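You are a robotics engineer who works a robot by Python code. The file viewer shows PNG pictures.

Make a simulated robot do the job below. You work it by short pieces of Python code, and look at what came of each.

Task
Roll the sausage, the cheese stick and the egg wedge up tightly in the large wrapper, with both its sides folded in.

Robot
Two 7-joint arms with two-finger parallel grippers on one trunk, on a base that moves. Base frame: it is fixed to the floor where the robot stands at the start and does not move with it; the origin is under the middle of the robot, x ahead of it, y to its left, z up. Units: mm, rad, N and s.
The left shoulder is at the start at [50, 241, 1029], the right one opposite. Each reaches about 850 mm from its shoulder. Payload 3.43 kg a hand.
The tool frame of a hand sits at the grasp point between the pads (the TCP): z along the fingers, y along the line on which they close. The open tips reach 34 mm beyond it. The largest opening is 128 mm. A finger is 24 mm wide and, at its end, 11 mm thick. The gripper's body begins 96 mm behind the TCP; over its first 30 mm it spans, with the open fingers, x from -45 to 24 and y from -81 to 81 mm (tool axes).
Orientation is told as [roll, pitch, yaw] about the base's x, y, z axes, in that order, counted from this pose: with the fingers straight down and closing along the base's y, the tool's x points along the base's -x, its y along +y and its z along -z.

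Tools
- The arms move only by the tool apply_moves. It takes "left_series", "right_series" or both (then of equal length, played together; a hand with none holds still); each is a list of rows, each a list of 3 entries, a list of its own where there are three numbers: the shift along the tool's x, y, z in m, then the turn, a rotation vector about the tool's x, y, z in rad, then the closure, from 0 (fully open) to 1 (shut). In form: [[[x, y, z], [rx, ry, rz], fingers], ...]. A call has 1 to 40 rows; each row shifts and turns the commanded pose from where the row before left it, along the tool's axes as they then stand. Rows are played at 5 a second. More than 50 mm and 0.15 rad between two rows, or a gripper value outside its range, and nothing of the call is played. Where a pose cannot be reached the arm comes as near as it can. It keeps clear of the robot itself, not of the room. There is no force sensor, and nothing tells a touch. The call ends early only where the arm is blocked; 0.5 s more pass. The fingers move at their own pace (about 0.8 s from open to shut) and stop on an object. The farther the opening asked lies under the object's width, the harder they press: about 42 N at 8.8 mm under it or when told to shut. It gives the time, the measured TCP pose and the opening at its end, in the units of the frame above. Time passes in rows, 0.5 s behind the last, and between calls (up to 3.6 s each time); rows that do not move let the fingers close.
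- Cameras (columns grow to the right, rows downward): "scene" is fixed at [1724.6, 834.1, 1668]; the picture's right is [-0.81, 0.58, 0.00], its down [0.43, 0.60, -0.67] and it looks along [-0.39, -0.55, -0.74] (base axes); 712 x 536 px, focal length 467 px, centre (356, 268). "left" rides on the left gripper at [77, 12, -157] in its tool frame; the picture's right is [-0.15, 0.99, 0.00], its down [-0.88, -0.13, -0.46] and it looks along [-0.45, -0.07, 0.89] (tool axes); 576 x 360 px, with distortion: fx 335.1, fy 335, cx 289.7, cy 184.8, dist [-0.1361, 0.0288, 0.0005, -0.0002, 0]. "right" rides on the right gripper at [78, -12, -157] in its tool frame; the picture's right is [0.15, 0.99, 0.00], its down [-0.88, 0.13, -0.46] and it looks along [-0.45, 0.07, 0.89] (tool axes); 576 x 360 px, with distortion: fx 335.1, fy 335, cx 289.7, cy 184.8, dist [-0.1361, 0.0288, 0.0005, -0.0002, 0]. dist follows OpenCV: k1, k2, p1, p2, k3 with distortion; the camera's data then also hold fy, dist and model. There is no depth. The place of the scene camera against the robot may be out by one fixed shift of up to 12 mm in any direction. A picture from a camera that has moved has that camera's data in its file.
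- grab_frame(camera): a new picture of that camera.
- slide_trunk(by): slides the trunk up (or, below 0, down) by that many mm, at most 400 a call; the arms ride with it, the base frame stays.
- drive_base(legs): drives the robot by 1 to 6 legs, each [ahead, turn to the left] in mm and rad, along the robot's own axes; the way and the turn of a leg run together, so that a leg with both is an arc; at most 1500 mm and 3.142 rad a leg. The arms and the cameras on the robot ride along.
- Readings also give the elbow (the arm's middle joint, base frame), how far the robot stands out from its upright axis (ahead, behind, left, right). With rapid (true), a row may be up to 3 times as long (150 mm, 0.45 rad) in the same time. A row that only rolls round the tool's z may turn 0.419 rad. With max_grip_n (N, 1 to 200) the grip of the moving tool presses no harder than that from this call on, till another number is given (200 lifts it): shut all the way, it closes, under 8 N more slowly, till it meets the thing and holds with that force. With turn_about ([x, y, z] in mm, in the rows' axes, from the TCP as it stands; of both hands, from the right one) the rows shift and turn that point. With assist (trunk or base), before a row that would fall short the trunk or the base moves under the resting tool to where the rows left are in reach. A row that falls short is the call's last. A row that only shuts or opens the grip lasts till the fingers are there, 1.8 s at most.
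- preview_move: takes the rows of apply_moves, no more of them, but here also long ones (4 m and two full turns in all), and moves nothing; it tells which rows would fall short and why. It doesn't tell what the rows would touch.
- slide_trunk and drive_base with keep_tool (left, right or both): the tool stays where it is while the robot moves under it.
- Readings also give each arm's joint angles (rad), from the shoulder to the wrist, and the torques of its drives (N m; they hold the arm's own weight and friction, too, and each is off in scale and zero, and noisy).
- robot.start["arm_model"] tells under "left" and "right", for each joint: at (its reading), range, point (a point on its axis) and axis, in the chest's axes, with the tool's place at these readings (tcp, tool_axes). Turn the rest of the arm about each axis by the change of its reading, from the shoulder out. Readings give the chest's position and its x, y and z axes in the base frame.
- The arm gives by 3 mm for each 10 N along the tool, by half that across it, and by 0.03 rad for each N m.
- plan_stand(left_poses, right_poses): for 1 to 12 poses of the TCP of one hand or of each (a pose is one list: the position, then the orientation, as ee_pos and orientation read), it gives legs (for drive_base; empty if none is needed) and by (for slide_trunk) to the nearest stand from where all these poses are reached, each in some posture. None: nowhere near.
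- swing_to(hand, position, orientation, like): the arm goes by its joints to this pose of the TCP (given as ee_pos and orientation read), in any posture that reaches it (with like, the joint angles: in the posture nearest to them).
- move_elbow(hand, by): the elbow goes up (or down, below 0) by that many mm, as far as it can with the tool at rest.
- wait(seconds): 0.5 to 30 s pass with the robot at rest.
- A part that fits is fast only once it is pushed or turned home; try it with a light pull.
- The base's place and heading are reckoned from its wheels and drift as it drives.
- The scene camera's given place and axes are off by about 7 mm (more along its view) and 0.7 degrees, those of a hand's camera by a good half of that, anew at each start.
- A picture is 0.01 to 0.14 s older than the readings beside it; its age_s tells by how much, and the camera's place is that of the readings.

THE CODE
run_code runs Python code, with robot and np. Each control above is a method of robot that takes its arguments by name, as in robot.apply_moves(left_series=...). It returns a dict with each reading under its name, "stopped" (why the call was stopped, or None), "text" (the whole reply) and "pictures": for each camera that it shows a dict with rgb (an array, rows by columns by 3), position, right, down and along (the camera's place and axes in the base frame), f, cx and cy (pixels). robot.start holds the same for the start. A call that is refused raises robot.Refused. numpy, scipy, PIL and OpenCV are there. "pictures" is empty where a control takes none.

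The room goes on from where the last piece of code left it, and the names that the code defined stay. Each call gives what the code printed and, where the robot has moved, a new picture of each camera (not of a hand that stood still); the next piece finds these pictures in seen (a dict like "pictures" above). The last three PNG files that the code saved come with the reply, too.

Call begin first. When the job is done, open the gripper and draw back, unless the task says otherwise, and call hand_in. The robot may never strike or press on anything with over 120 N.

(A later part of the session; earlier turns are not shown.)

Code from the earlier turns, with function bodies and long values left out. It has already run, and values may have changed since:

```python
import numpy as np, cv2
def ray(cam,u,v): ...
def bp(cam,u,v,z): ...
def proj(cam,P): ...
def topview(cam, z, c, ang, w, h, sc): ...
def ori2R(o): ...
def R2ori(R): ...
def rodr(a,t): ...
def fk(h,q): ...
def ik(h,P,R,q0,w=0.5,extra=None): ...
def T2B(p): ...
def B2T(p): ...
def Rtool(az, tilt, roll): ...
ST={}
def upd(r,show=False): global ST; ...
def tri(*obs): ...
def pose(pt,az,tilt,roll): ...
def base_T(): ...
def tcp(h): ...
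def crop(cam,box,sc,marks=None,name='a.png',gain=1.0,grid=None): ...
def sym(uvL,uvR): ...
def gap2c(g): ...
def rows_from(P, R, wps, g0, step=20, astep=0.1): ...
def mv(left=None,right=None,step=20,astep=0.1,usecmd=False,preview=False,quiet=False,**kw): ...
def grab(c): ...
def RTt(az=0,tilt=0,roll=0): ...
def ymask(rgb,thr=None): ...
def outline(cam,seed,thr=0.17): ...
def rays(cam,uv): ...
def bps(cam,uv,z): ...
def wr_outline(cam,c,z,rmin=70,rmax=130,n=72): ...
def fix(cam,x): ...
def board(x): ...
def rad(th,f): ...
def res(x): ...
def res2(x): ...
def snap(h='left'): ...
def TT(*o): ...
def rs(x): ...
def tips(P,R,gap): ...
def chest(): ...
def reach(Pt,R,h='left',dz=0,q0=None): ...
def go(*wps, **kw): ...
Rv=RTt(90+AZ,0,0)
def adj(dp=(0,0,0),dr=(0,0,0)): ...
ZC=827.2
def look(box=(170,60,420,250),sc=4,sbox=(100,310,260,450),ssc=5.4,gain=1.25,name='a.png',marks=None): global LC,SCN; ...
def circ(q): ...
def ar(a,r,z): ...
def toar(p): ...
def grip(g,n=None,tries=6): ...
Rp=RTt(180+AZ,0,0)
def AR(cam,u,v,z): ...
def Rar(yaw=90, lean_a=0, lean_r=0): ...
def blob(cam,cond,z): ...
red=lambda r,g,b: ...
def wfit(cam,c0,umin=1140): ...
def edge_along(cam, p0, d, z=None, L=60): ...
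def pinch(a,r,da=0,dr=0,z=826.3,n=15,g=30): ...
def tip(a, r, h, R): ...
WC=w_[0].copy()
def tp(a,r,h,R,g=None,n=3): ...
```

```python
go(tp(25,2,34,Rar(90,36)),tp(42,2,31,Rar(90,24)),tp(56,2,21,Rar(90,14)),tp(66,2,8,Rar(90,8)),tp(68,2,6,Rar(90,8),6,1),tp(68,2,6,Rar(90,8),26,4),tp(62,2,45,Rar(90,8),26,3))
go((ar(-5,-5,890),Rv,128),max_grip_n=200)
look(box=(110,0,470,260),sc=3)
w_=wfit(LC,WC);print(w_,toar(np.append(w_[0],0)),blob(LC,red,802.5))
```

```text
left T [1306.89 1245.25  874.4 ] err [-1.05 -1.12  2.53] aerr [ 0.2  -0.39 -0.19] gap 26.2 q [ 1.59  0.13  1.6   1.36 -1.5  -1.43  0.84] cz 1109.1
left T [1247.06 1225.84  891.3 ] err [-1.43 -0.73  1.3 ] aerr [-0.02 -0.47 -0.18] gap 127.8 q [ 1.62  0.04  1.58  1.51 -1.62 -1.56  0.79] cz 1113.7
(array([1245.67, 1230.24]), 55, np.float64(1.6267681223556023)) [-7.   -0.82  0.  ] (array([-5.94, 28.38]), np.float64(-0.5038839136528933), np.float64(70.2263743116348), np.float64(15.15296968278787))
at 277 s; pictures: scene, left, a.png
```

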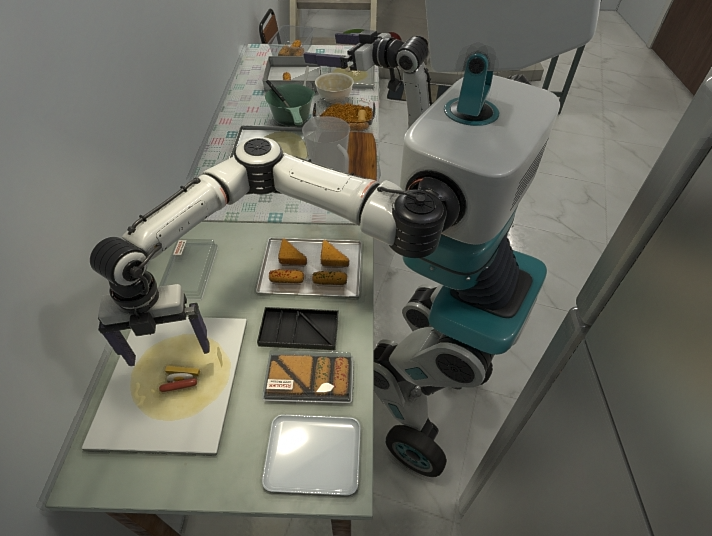

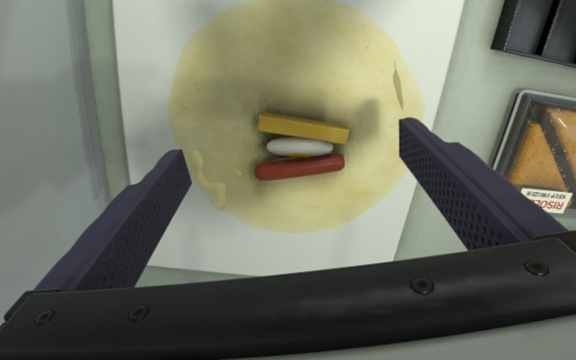

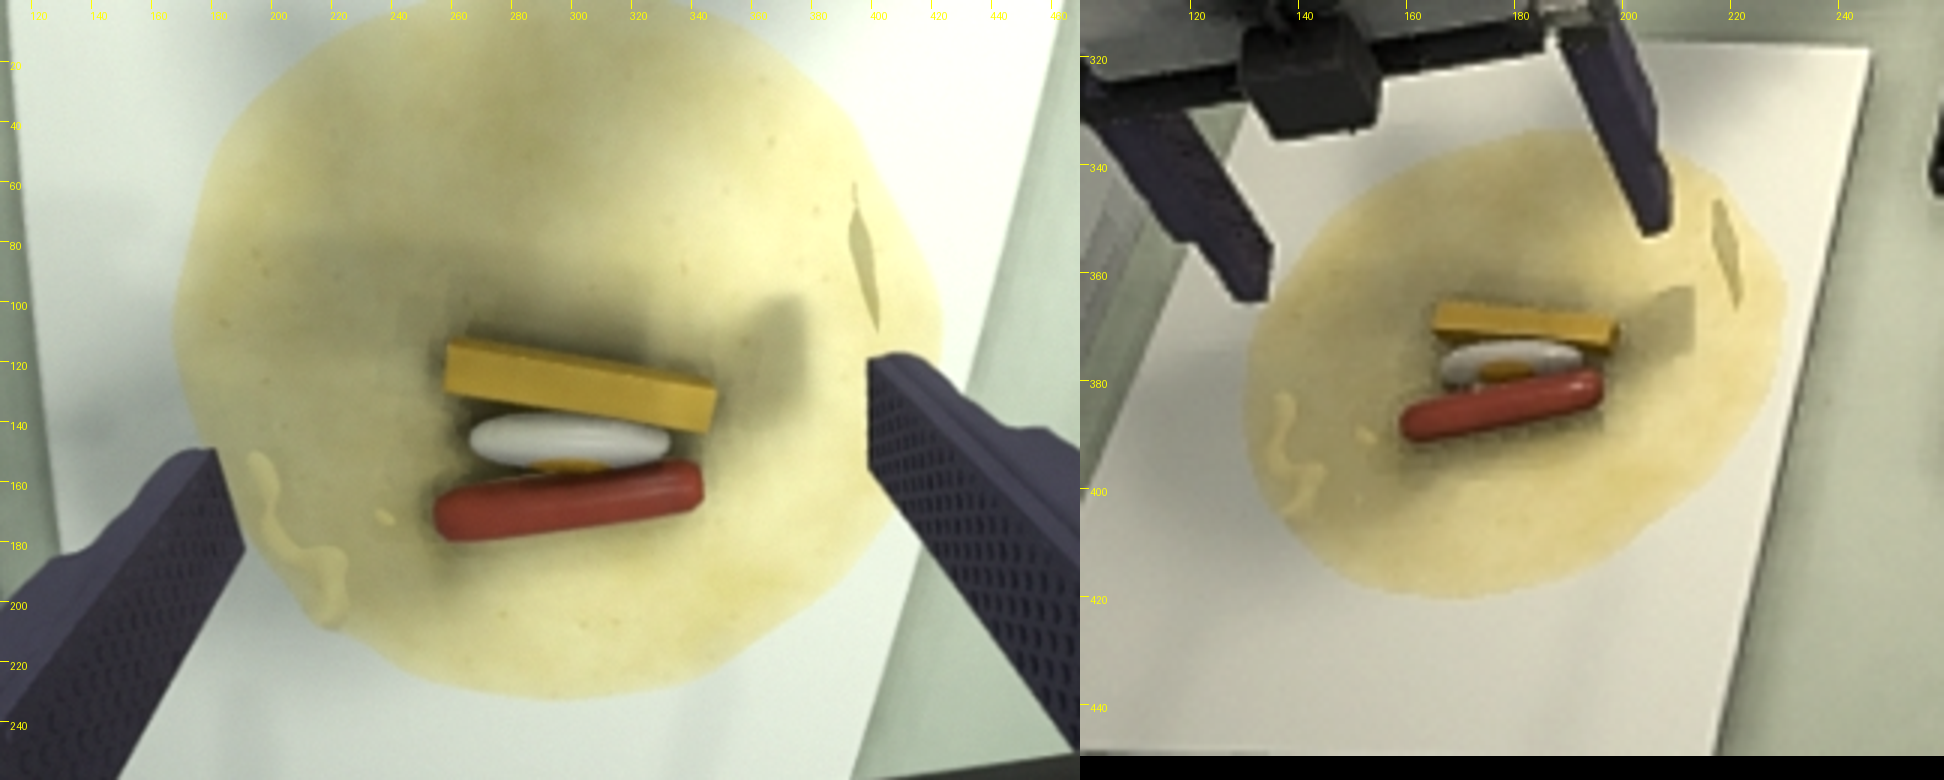

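```python
adj((-0.6,-0.4,0.9),(0.05,-0.25,-0.2))
WC=w_[0].copy()
print([AR(LC,*uv,805.8) for uv in((259,116),(257,130),(349,130),(346,144))],[AR(LC,*uv,803) for uv in((266,146),(333,146))],blob(LC,red,802.5))
go((ar(0,15,870),Rp,72),astep=0.14);go((ar(0,15,831),None,72))
look(box=(170,60,420,250),name='b.png')
go((ar(0,22,831),None,44,10),(ar(0,23,831),None,38,5),(None,None,38,3),max_grip_n=3)
grip(37)
look(box=(170,60,420,250))
```

```text
[array([ 23.95, -16.35, 805.8 ]), array([ 27.34,  -6.12, 805.8 ]), array([-39.85,   3.31, 805.8 ]), array([-36.84,  13.99, 805.8 ])] [array([ 23.32,   8.24, 803.  ]), array([-27.19,  15.36, 803.  ])] (array([ 1.06, 29.2 ]), np.float64(-0.5038839136528972), np.float64(70.2263743116348), np.float64(15.15296968278787))
left T [1242.19 1244.99  870.6 ] err [-0.36  0.07  0.6 ] aerr [-0.01  0.06  0.06] gap 71.9 q [ 1.58  0.09  1.59  1.51 -1.59 -1.55  2.32] cz 1108.5
left T [1242.57 1246.15  831.5 ] err [0.02 1.24 0.5 ] aerr [-0.05  0.22 -0.17] gap 71.9 q [ 1.52  0.09  1.65  1.5  -1.52 -1.5   2.33] cz 1108.6
left T [1240.37 1253.52  833.  ] err [-0.52  0.78  2.  ] aerr [ 0.13  0.2  -0.12] gap 39.9 q [ 1.51  0.11  1.65  1.5  -1.52 -1.5   2.31] cz 1108.6
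gap 39.9
at 287 s; pictures: scene, left, b.png, a.png
```

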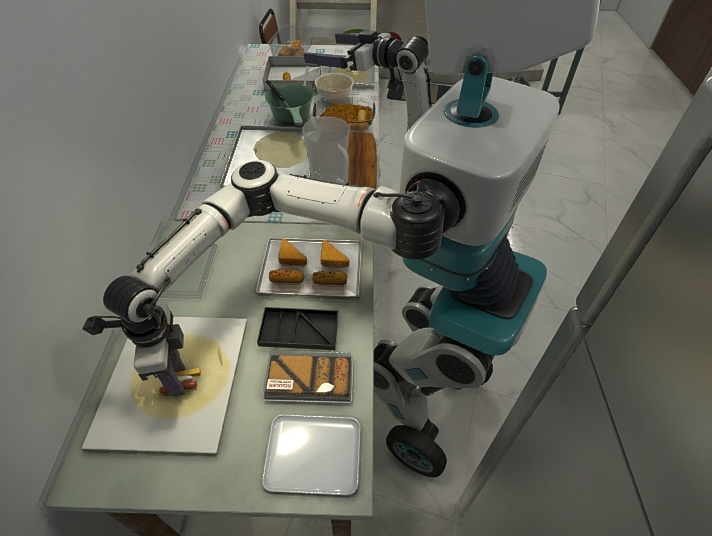

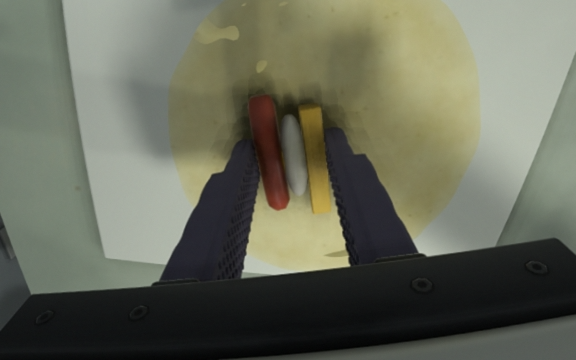

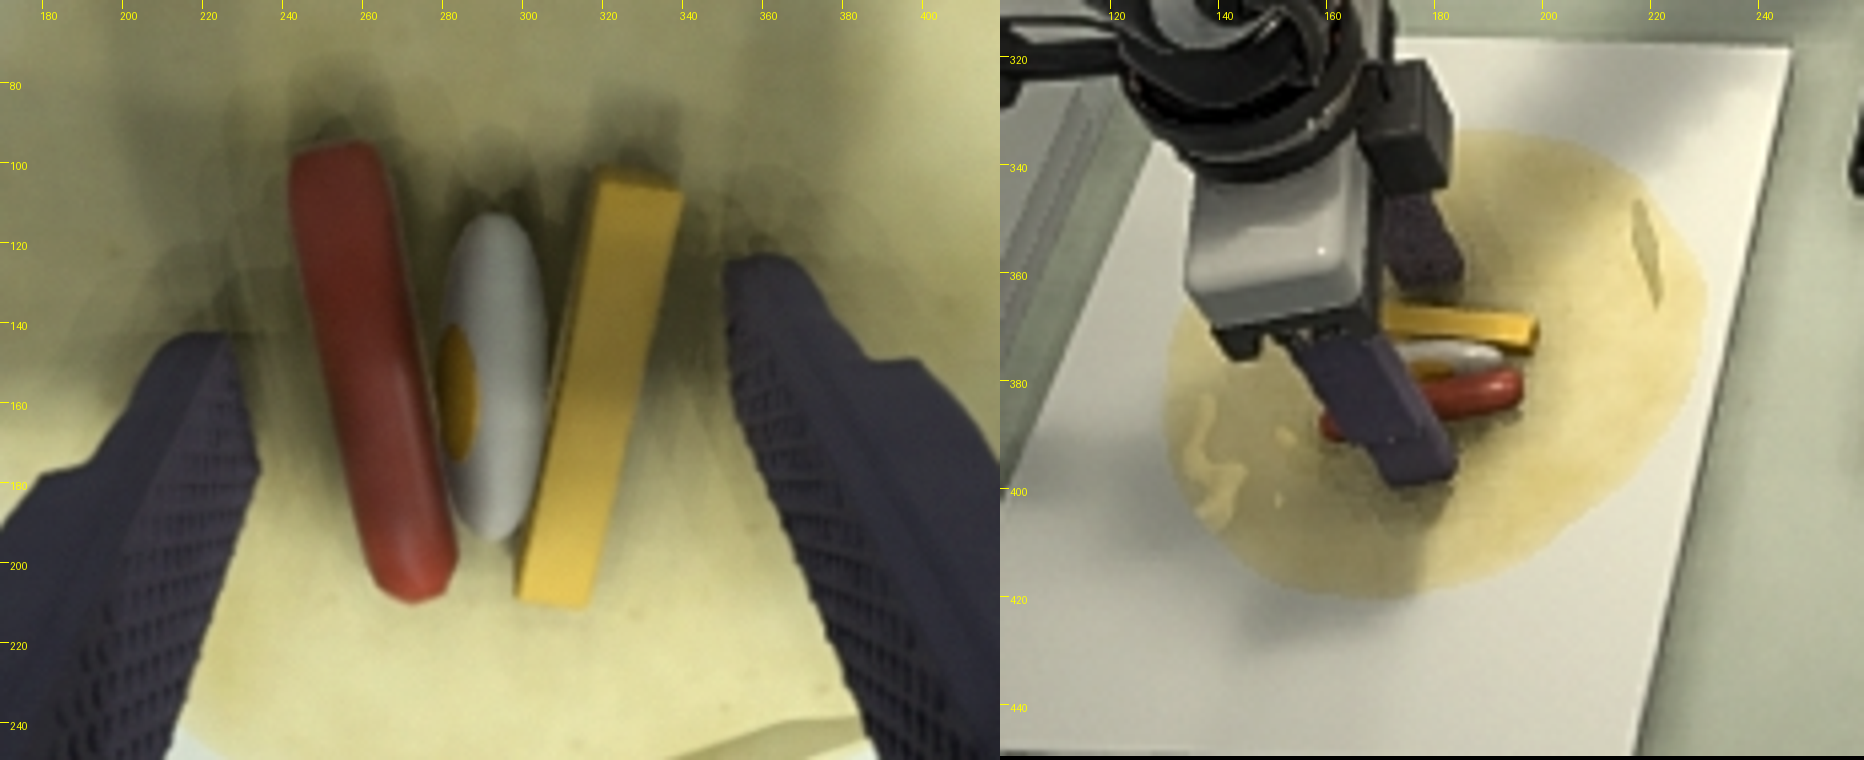

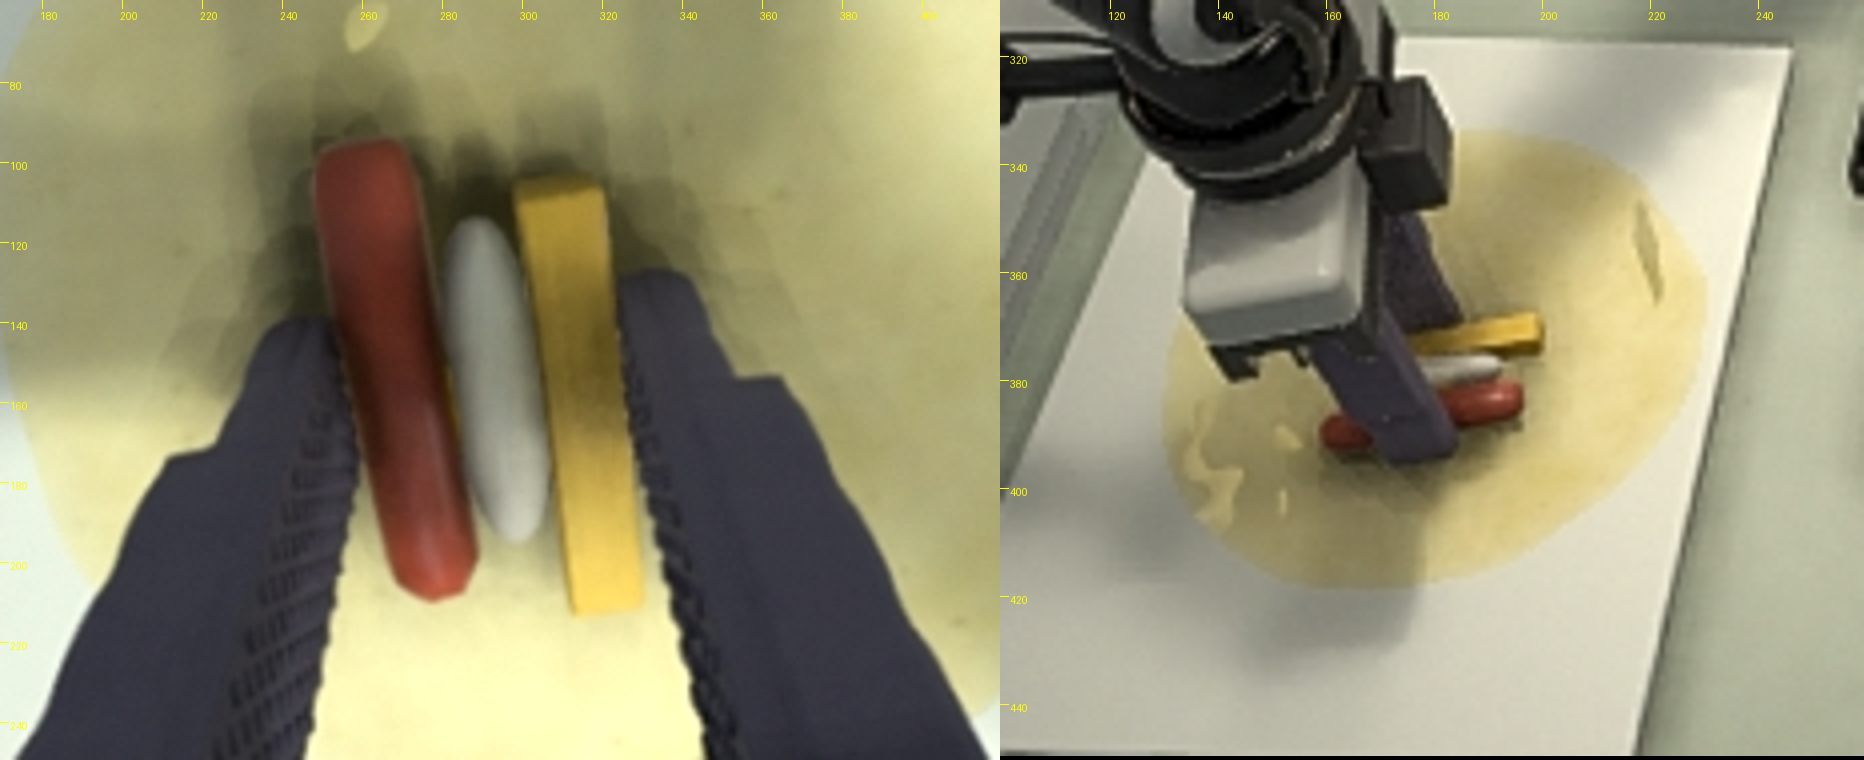

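```python
go((None,None,44,1),(None,None,56,4),(ar(0,23,880),None,56))
go((ar(-70,-10,880),Rv,32),max_grip_n=200,astep=0.14)
look(box=(110,0,470,260),sc=3,name='b.png')
E=[edge_along(LC,(-85,r_),(-1,0),L=30) for r_ in(-20,-10,0,10)];print(E,blob(LC,red,802.5))
```

```text
left T [1239.65 1252.98  880.4 ] err [-1.24  0.23  0.4 ] aerr [ 0.13  0.2  -0.12] gap 56.0 q [ 1.59  0.11  1.57  1.51 -1.59 -1.57  2.31] cz 1108.6
left T [1179.3  1206.44  881.8 ] err [0.03 0.53 1.8 ] aerr [-0.1   0.21  0.22] gap 31.8 q [ 1.64 -0.12  1.6   1.84 -1.63 -1.54  0.64] cz 1105.6
[(array([-95., -20.]), 0.14), (array([-99.25, -10.  ]), 0.16), (array([-87.5,   0. ]), 0.38), (array([-87.75,  10.  ]), 0.35)] (array([18.85, 37.9 ]), np.float64(1.3422383262166004), np.float64(33.26452950267024), np.float64(15.165554039330289))
at 293 s; pictures: scene, left, b.png
```

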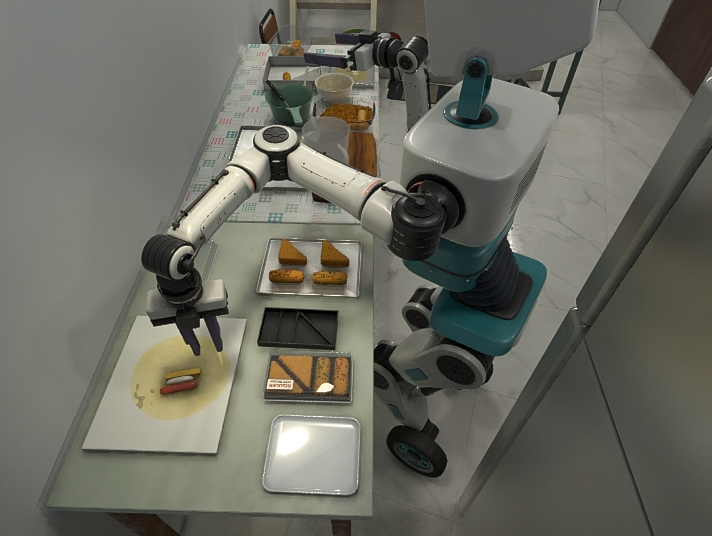

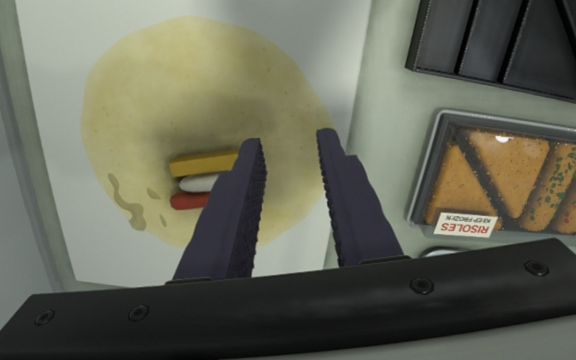

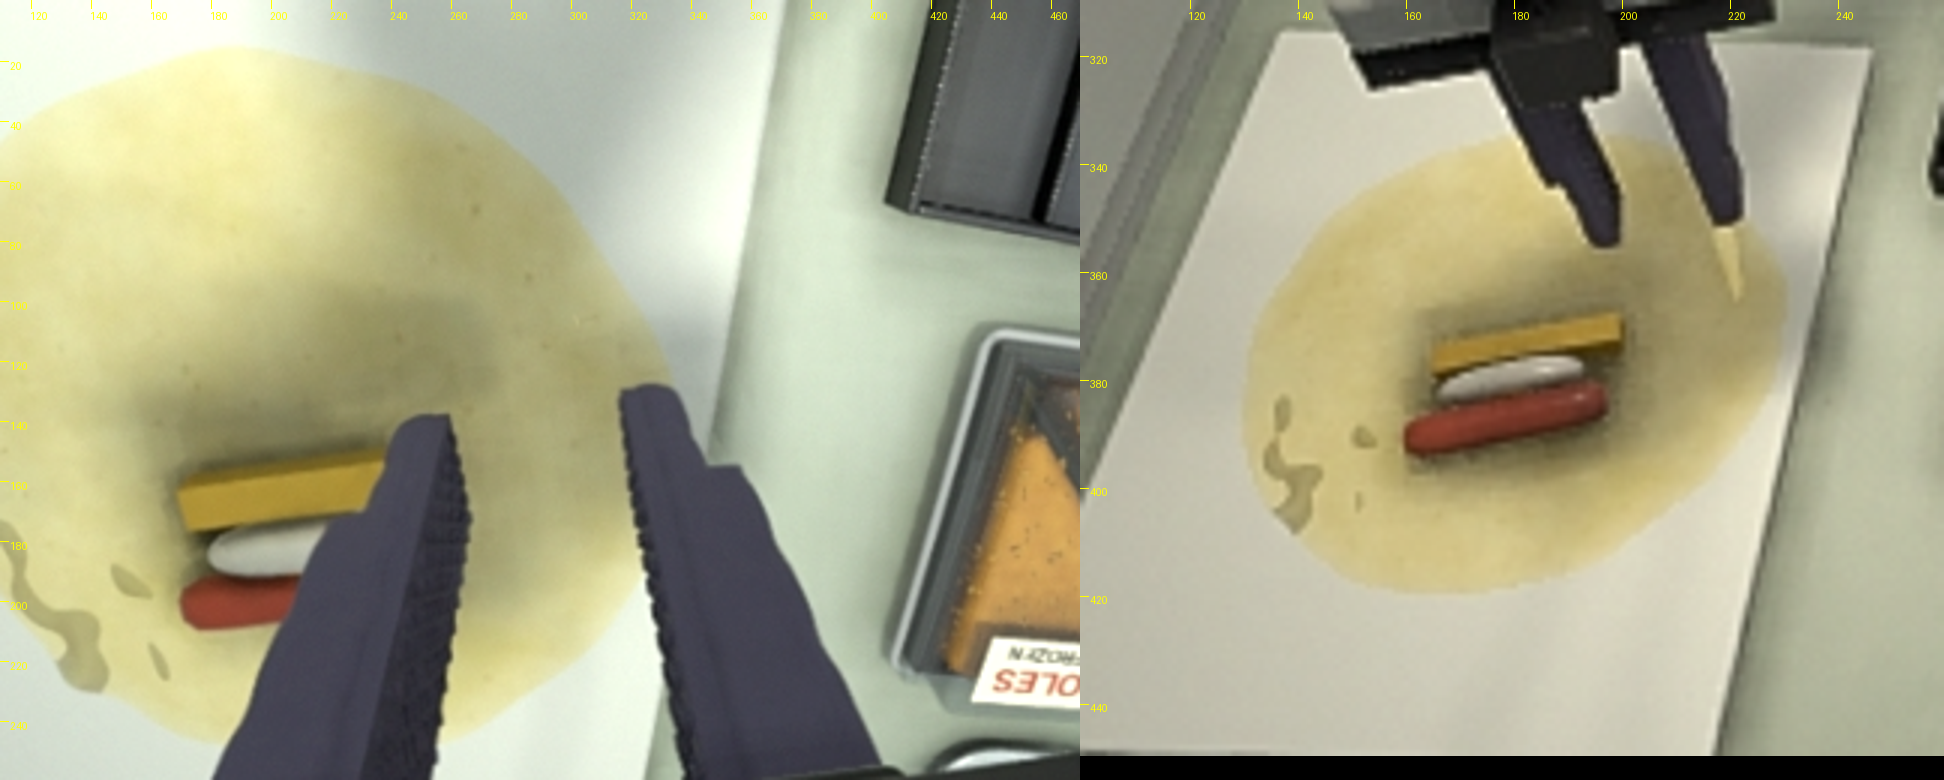

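```python
go((ar(-89.5,0,850),),(ar(-89.5,0,833),))
look(name='b.png')
pinch(-89.5,0,da=8,z=826.0,g=32)
look()
```

```text
left T [1159.32 1211.11  835.  ] err [ 1.19 -0.52  2.  ] aerr [-0.22  0.19  0.22] gap 31.8 q [ 1.56 -0.13  1.68  1.92 -1.52 -1.48  0.57] cz 1105.6
left T [1166.82 1213.79  834.1 ] err [0.87 0.5  1.1 ] aerr [-0.1   0.21  0.1 ] gap 0.0 q [ 1.56 -0.12  1.67  1.88 -1.53 -1.48  0.59] cz 1105.6
at 299 s; pictures: scene, left, b.png, a.png
```

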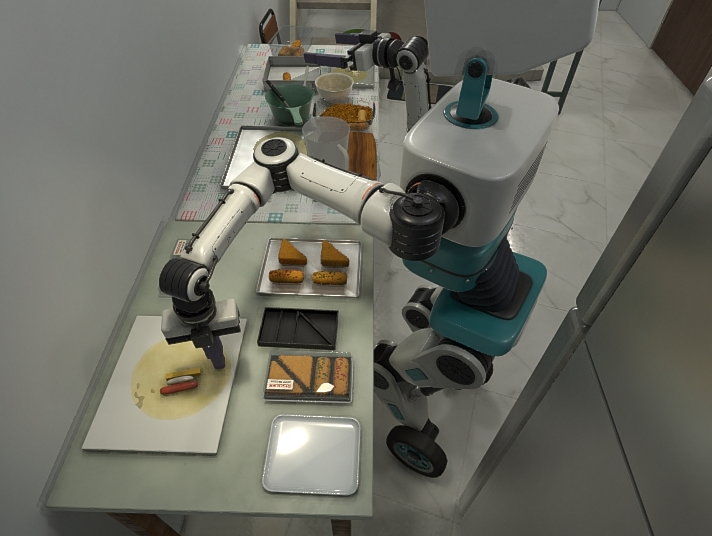

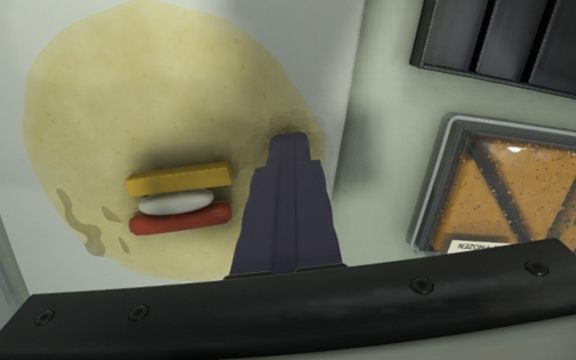

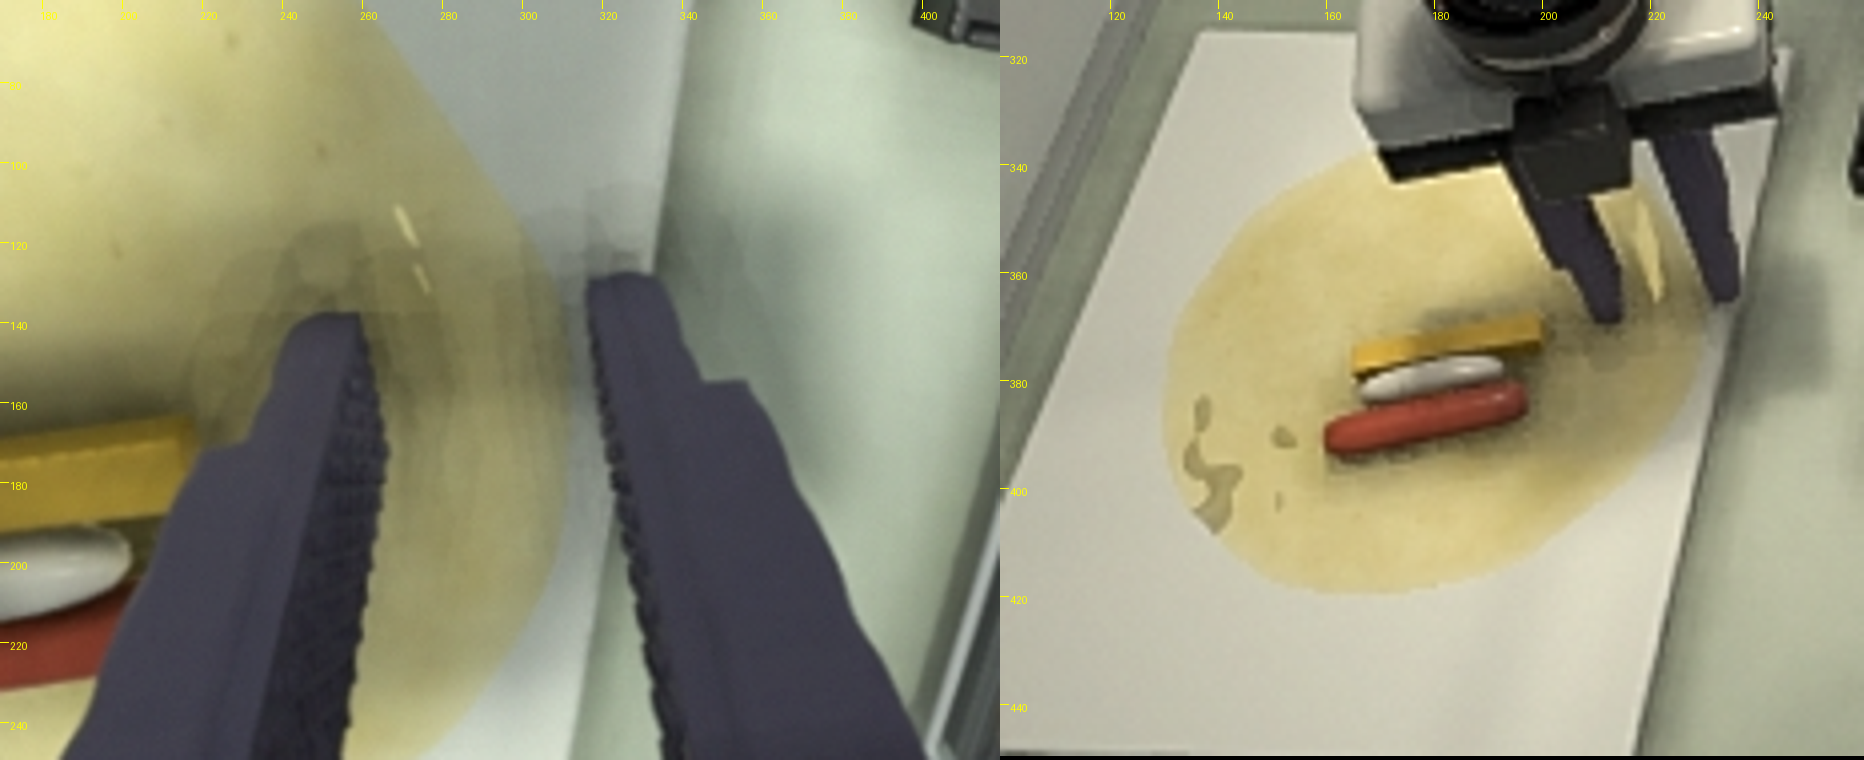

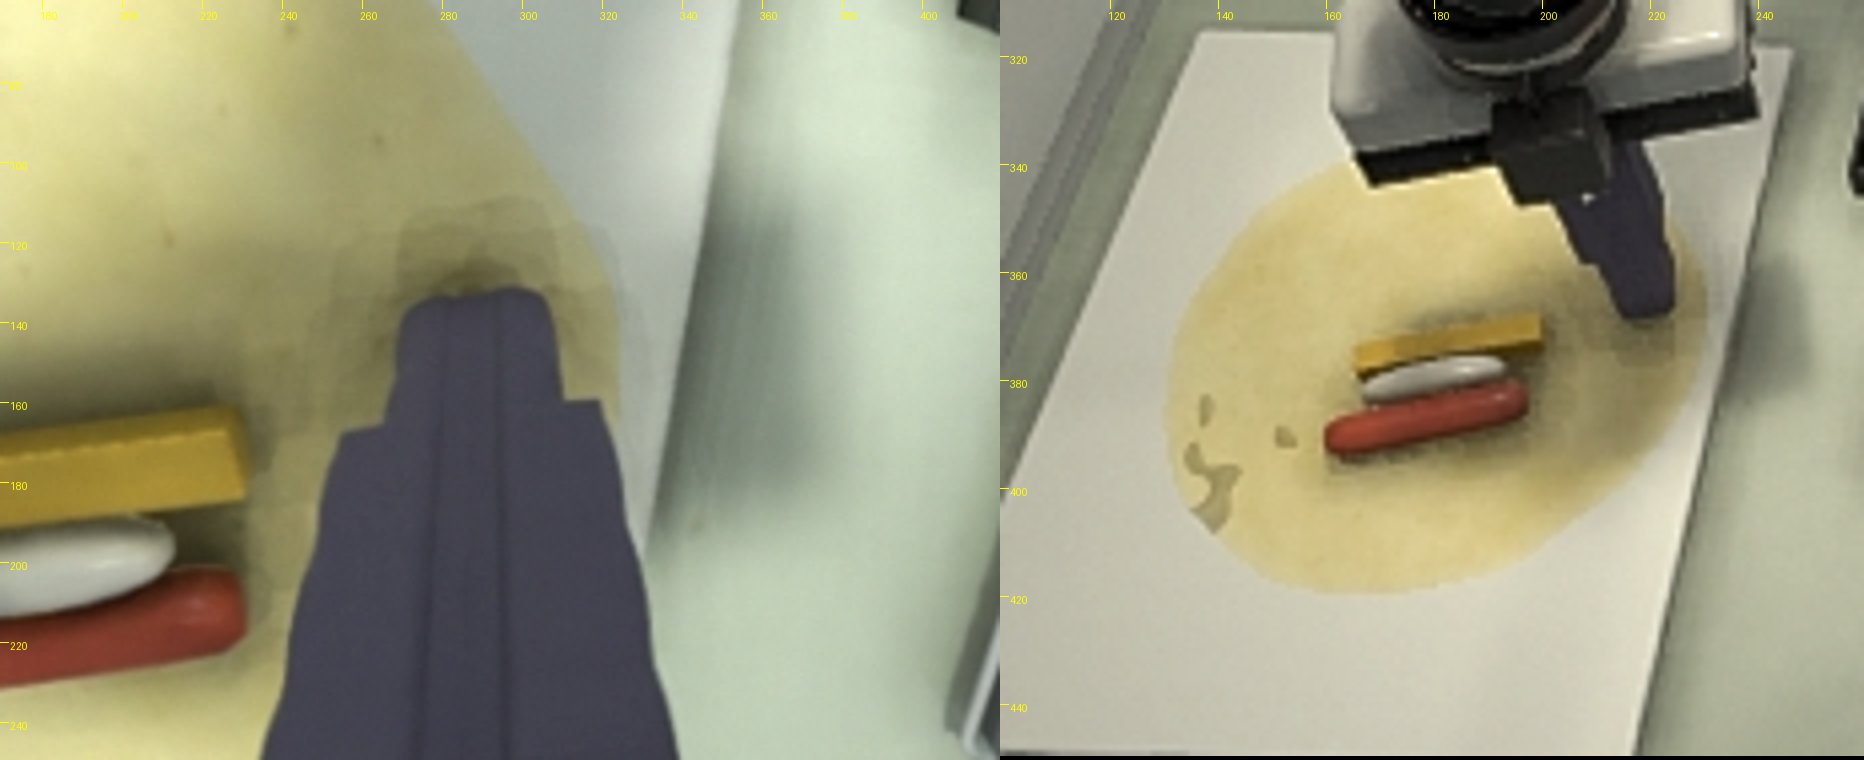

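```python
def touch(a,r,g,press=1.5):
    off=[]
    for z in (833,831.5,830):
        go((ar(a,r,z),None,g,2),quiet=True);off.append(tcp('left')[0][2]-z)
    o=np.mean(off);z=ZC-o-press
    go((ar(a,r,z),None,g,3),quiet=True);zm=tcp('left')[0][2]
    print('offset',np.round(off,1),'cmd',round(z,1),'measured',zm)
    return z
def pinch(a,r,da=0,dr=0,n=15,g=32,press=1.5,lift=7):
    z=touch(a,r,g,press)
    go((ar(a+da/2,r+dr/2,z),None,g/2+1,5),max_grip_n=n,quiet=True)
    go((ar(a+da,r+dr,z+0.2),None,0,4),(None,None,0,3),(ar(a+da,r+dr,z+press+lift),None,0,2))
grip(32,200)
go((ar(-89.5,0,836),))
pinch(-89.5,0,da=8)
look()
```

```text
gap 32.1
left T [1158.11 1212.21  837.  ] err [-0.01  0.57  1.  ] aerr [-0.08  0.1   0.1 ] gap 32.1 q [ 1.56 -0.13  1.67  1.92 -1.53 -1.48  0.57] cz 1105.6
offset [1.5 2.5 1.7] cmd 823.8 measured 827.0
left T [1166.16 1214.17  834.2 ] err [0.21 0.87 1.9 ] aerr [-0.37  0.1   0.22] gap 2.6 q [ 1.55 -0.12  1.67  1.88 -1.52 -1.48  0.58] cz 1106.0
at 308 s; pictures: scene, a.png
```

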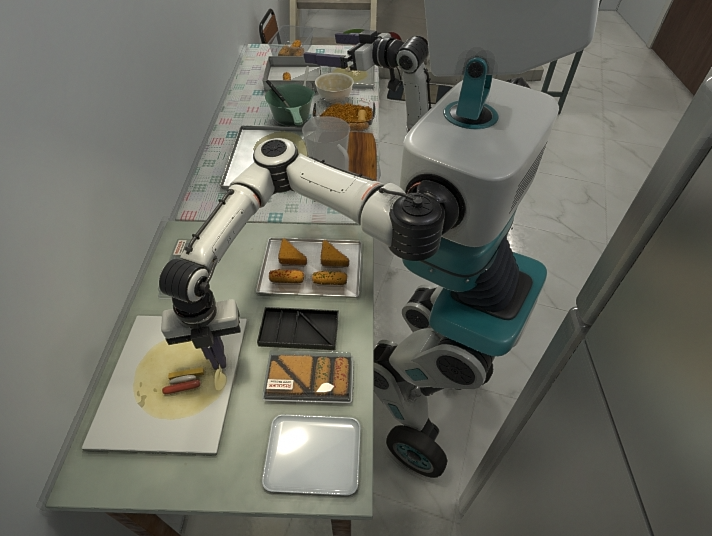

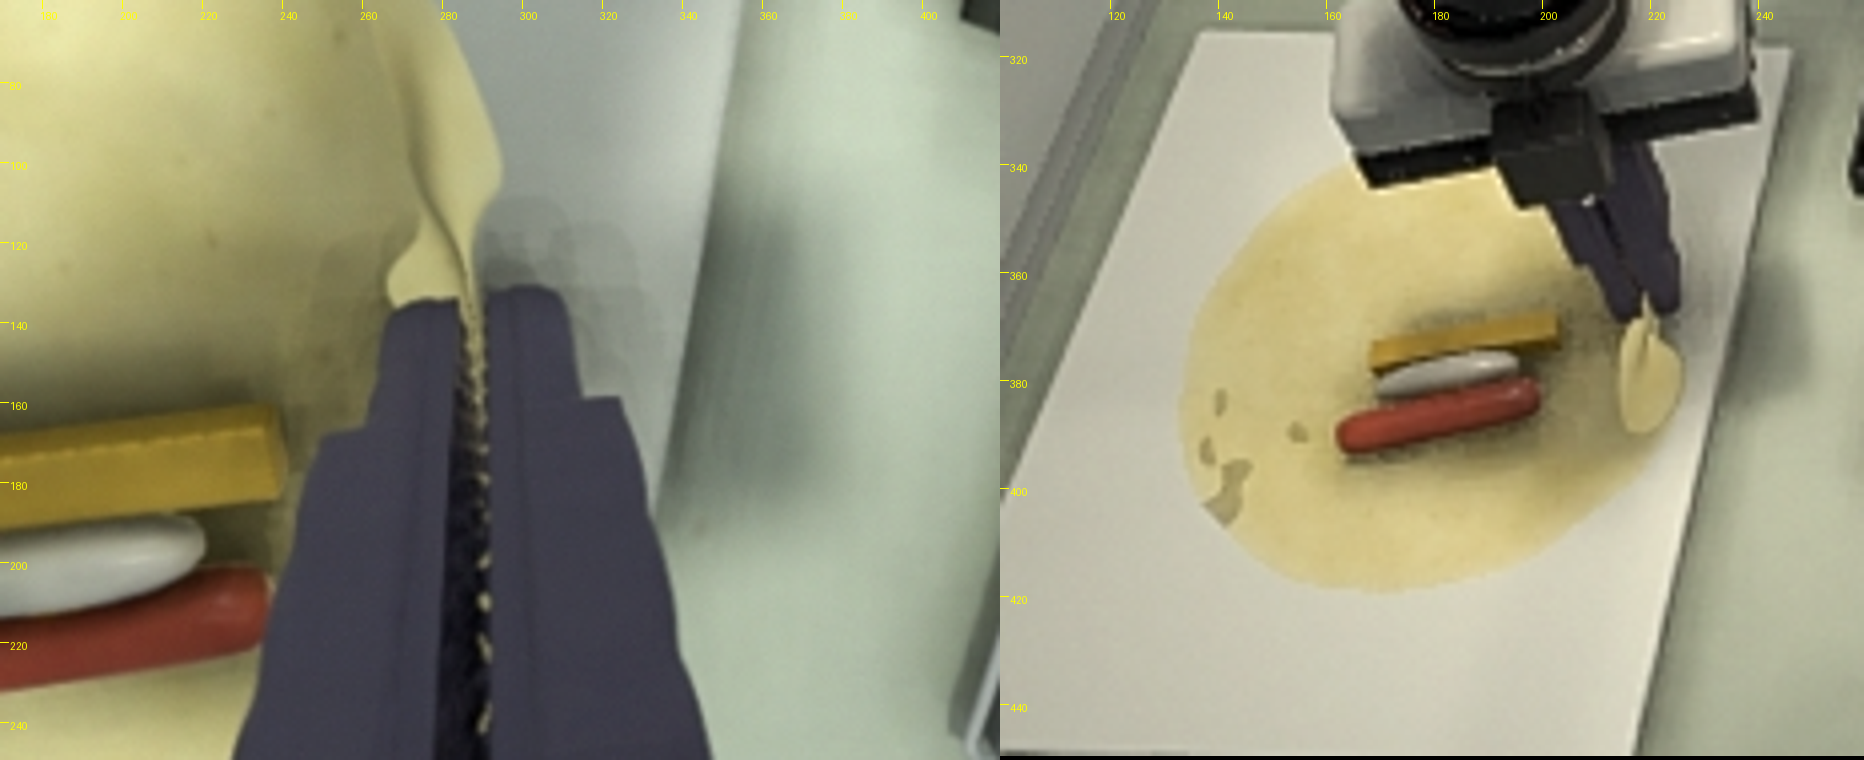

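```python
adj((0.2,0.5,1.8),(-0.2,0.12,0.15))
go(tp(-76,0,18,Rar(90,0)),tp(-67,0,28,Rar(90,-4)),tp(-55,0,34,Rar(90,-9)),tp(-41,0,36,Rar(90,-14)),tp(-29,0,32,Rar(90,-18)),tp(-20,0,26,Rar(90,-22)),tp(-13,0,21,Rar(90,-25)))
look(box=(160,0,460,260),sc=3.2)
```

```text
left T [1245.99 1230.05  845.2 ] err [-1.01 -0.48  0.19] aerr [ 0.22  0.09 -0.01] gap 2.6 q [ 1.5   0.38  1.69  0.84 -1.77 -1.86  1.11] cz 1111.8
at 312 s; pictures: scene, left, a.png
```

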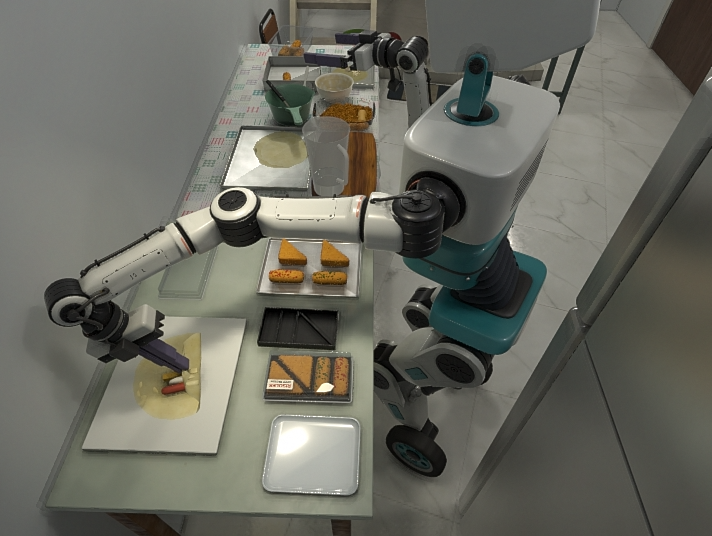

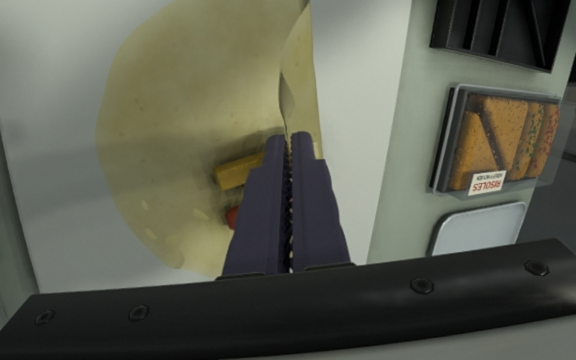

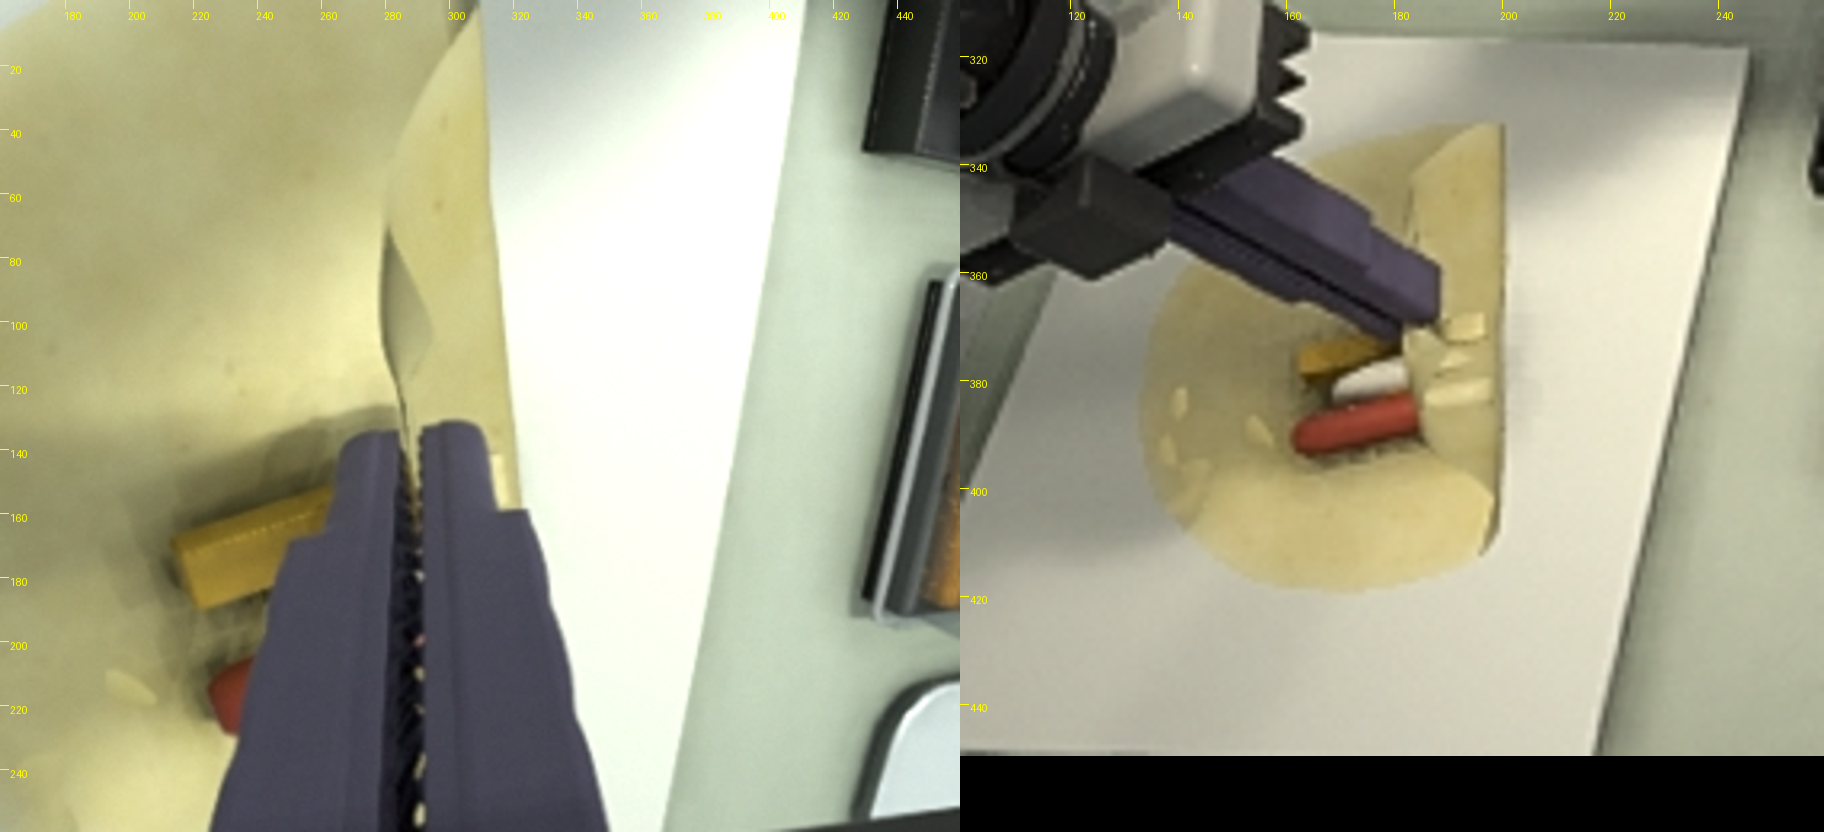

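```python
go(tp(-13,0,21,Rar(90,-24),6,1),tp(-12,0,22,Rar(90,-23),20,2),tp(3,0,23,Rar(90,-14),22,2),tp(22,0,24,Rar(90,-6),22,3),tp(15,-10,45,Rv,22,1),tp(-15,-30,48,Rv,1,2),max_grip_n=200)
look(box=(170,0,470,260),sc=3)
```

```text
left T [1237.12 1196.58  873.2 ] err [-0.11 -1.2  -2.  ] aerr [ 0.16 -0.2   0.04] gap 0.0 q [ 1.63 -0.05  1.62  1.59 -1.63 -1.52  0.81] cz 1106.7
at 315 s; pictures: scene, left, a.png
```

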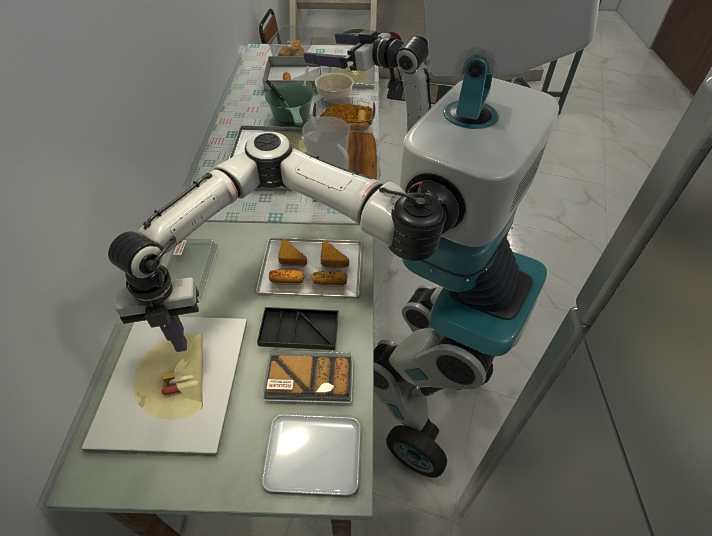

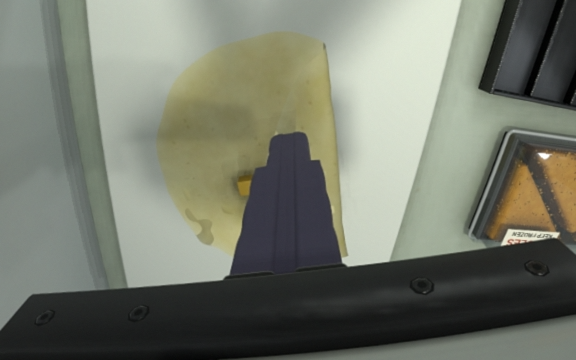

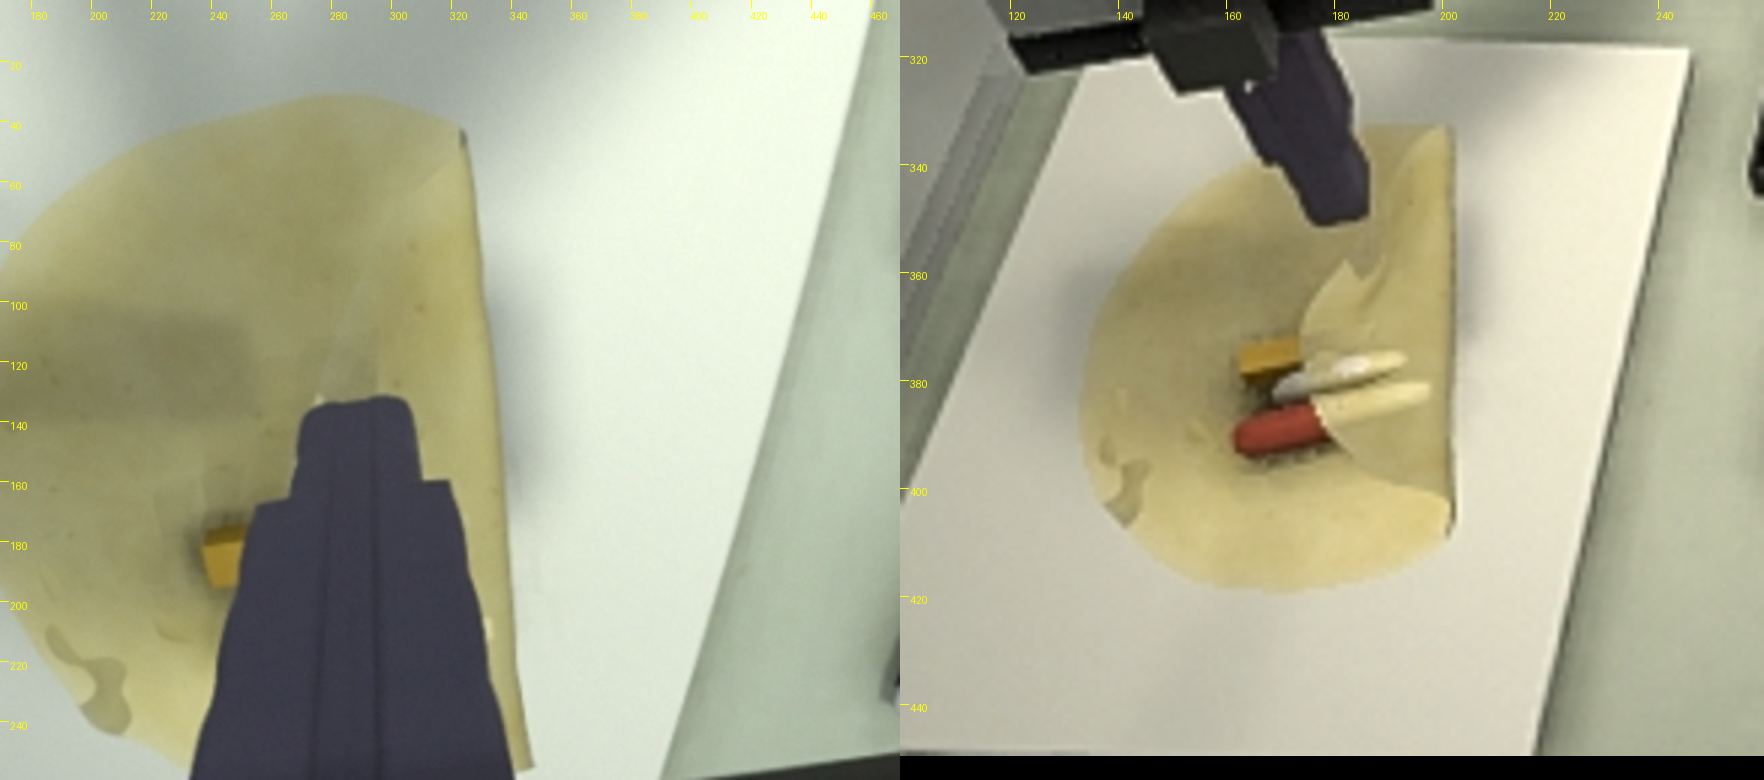

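```python
print('fold',[AR(LC,*uv,800) for uv in((326,55),(334,120),(340,180),(347,250))])
af=AR(LC,334,120,800)[0]
go(tp(af+2,-22,20,Rv,0,2),tp(af+3,-22,10,Rv,0,2),tp(af+6,-22,2.0,Rv,0,3),tp(af+6,-22,1.6,Rv,0,1))
look(box=(200,0,400,220),sc=3.6,name='b.png')
go(tp(af+6,-22,25,Rv,0,2),tp(af+30,-25,40,Rv,0,2))
look(box=(200,0,440,260),sc=3.2)
```

```text
fold [array([-43.01, -78.13, 800.  ]), array([-44.17, -33.99, 800.  ]), array([-44.74,  13.25, 800.  ]), array([-46.05,  80.9 , 800.  ])]
left T [1213.3  1200.85  829.4 ] err [0.39 0.06 0.6 ] aerr [ 0.15 -0.14  0.04] gap 0.0 q [ 1.55 -0.08  1.7   1.69 -1.54 -1.44  0.74] cz 1111.9
left T [1238.64 1200.87  866.7 ] err [ 1.63 -1.97 -0.5 ] aerr [0.09 0.14 0.16] gap 0.0 q [ 1.61 -0.04  1.63  1.59 -1.61 -1.51  0.81] cz 1111.9
at 318 s; pictures: scene, left, b.png, a.png
```

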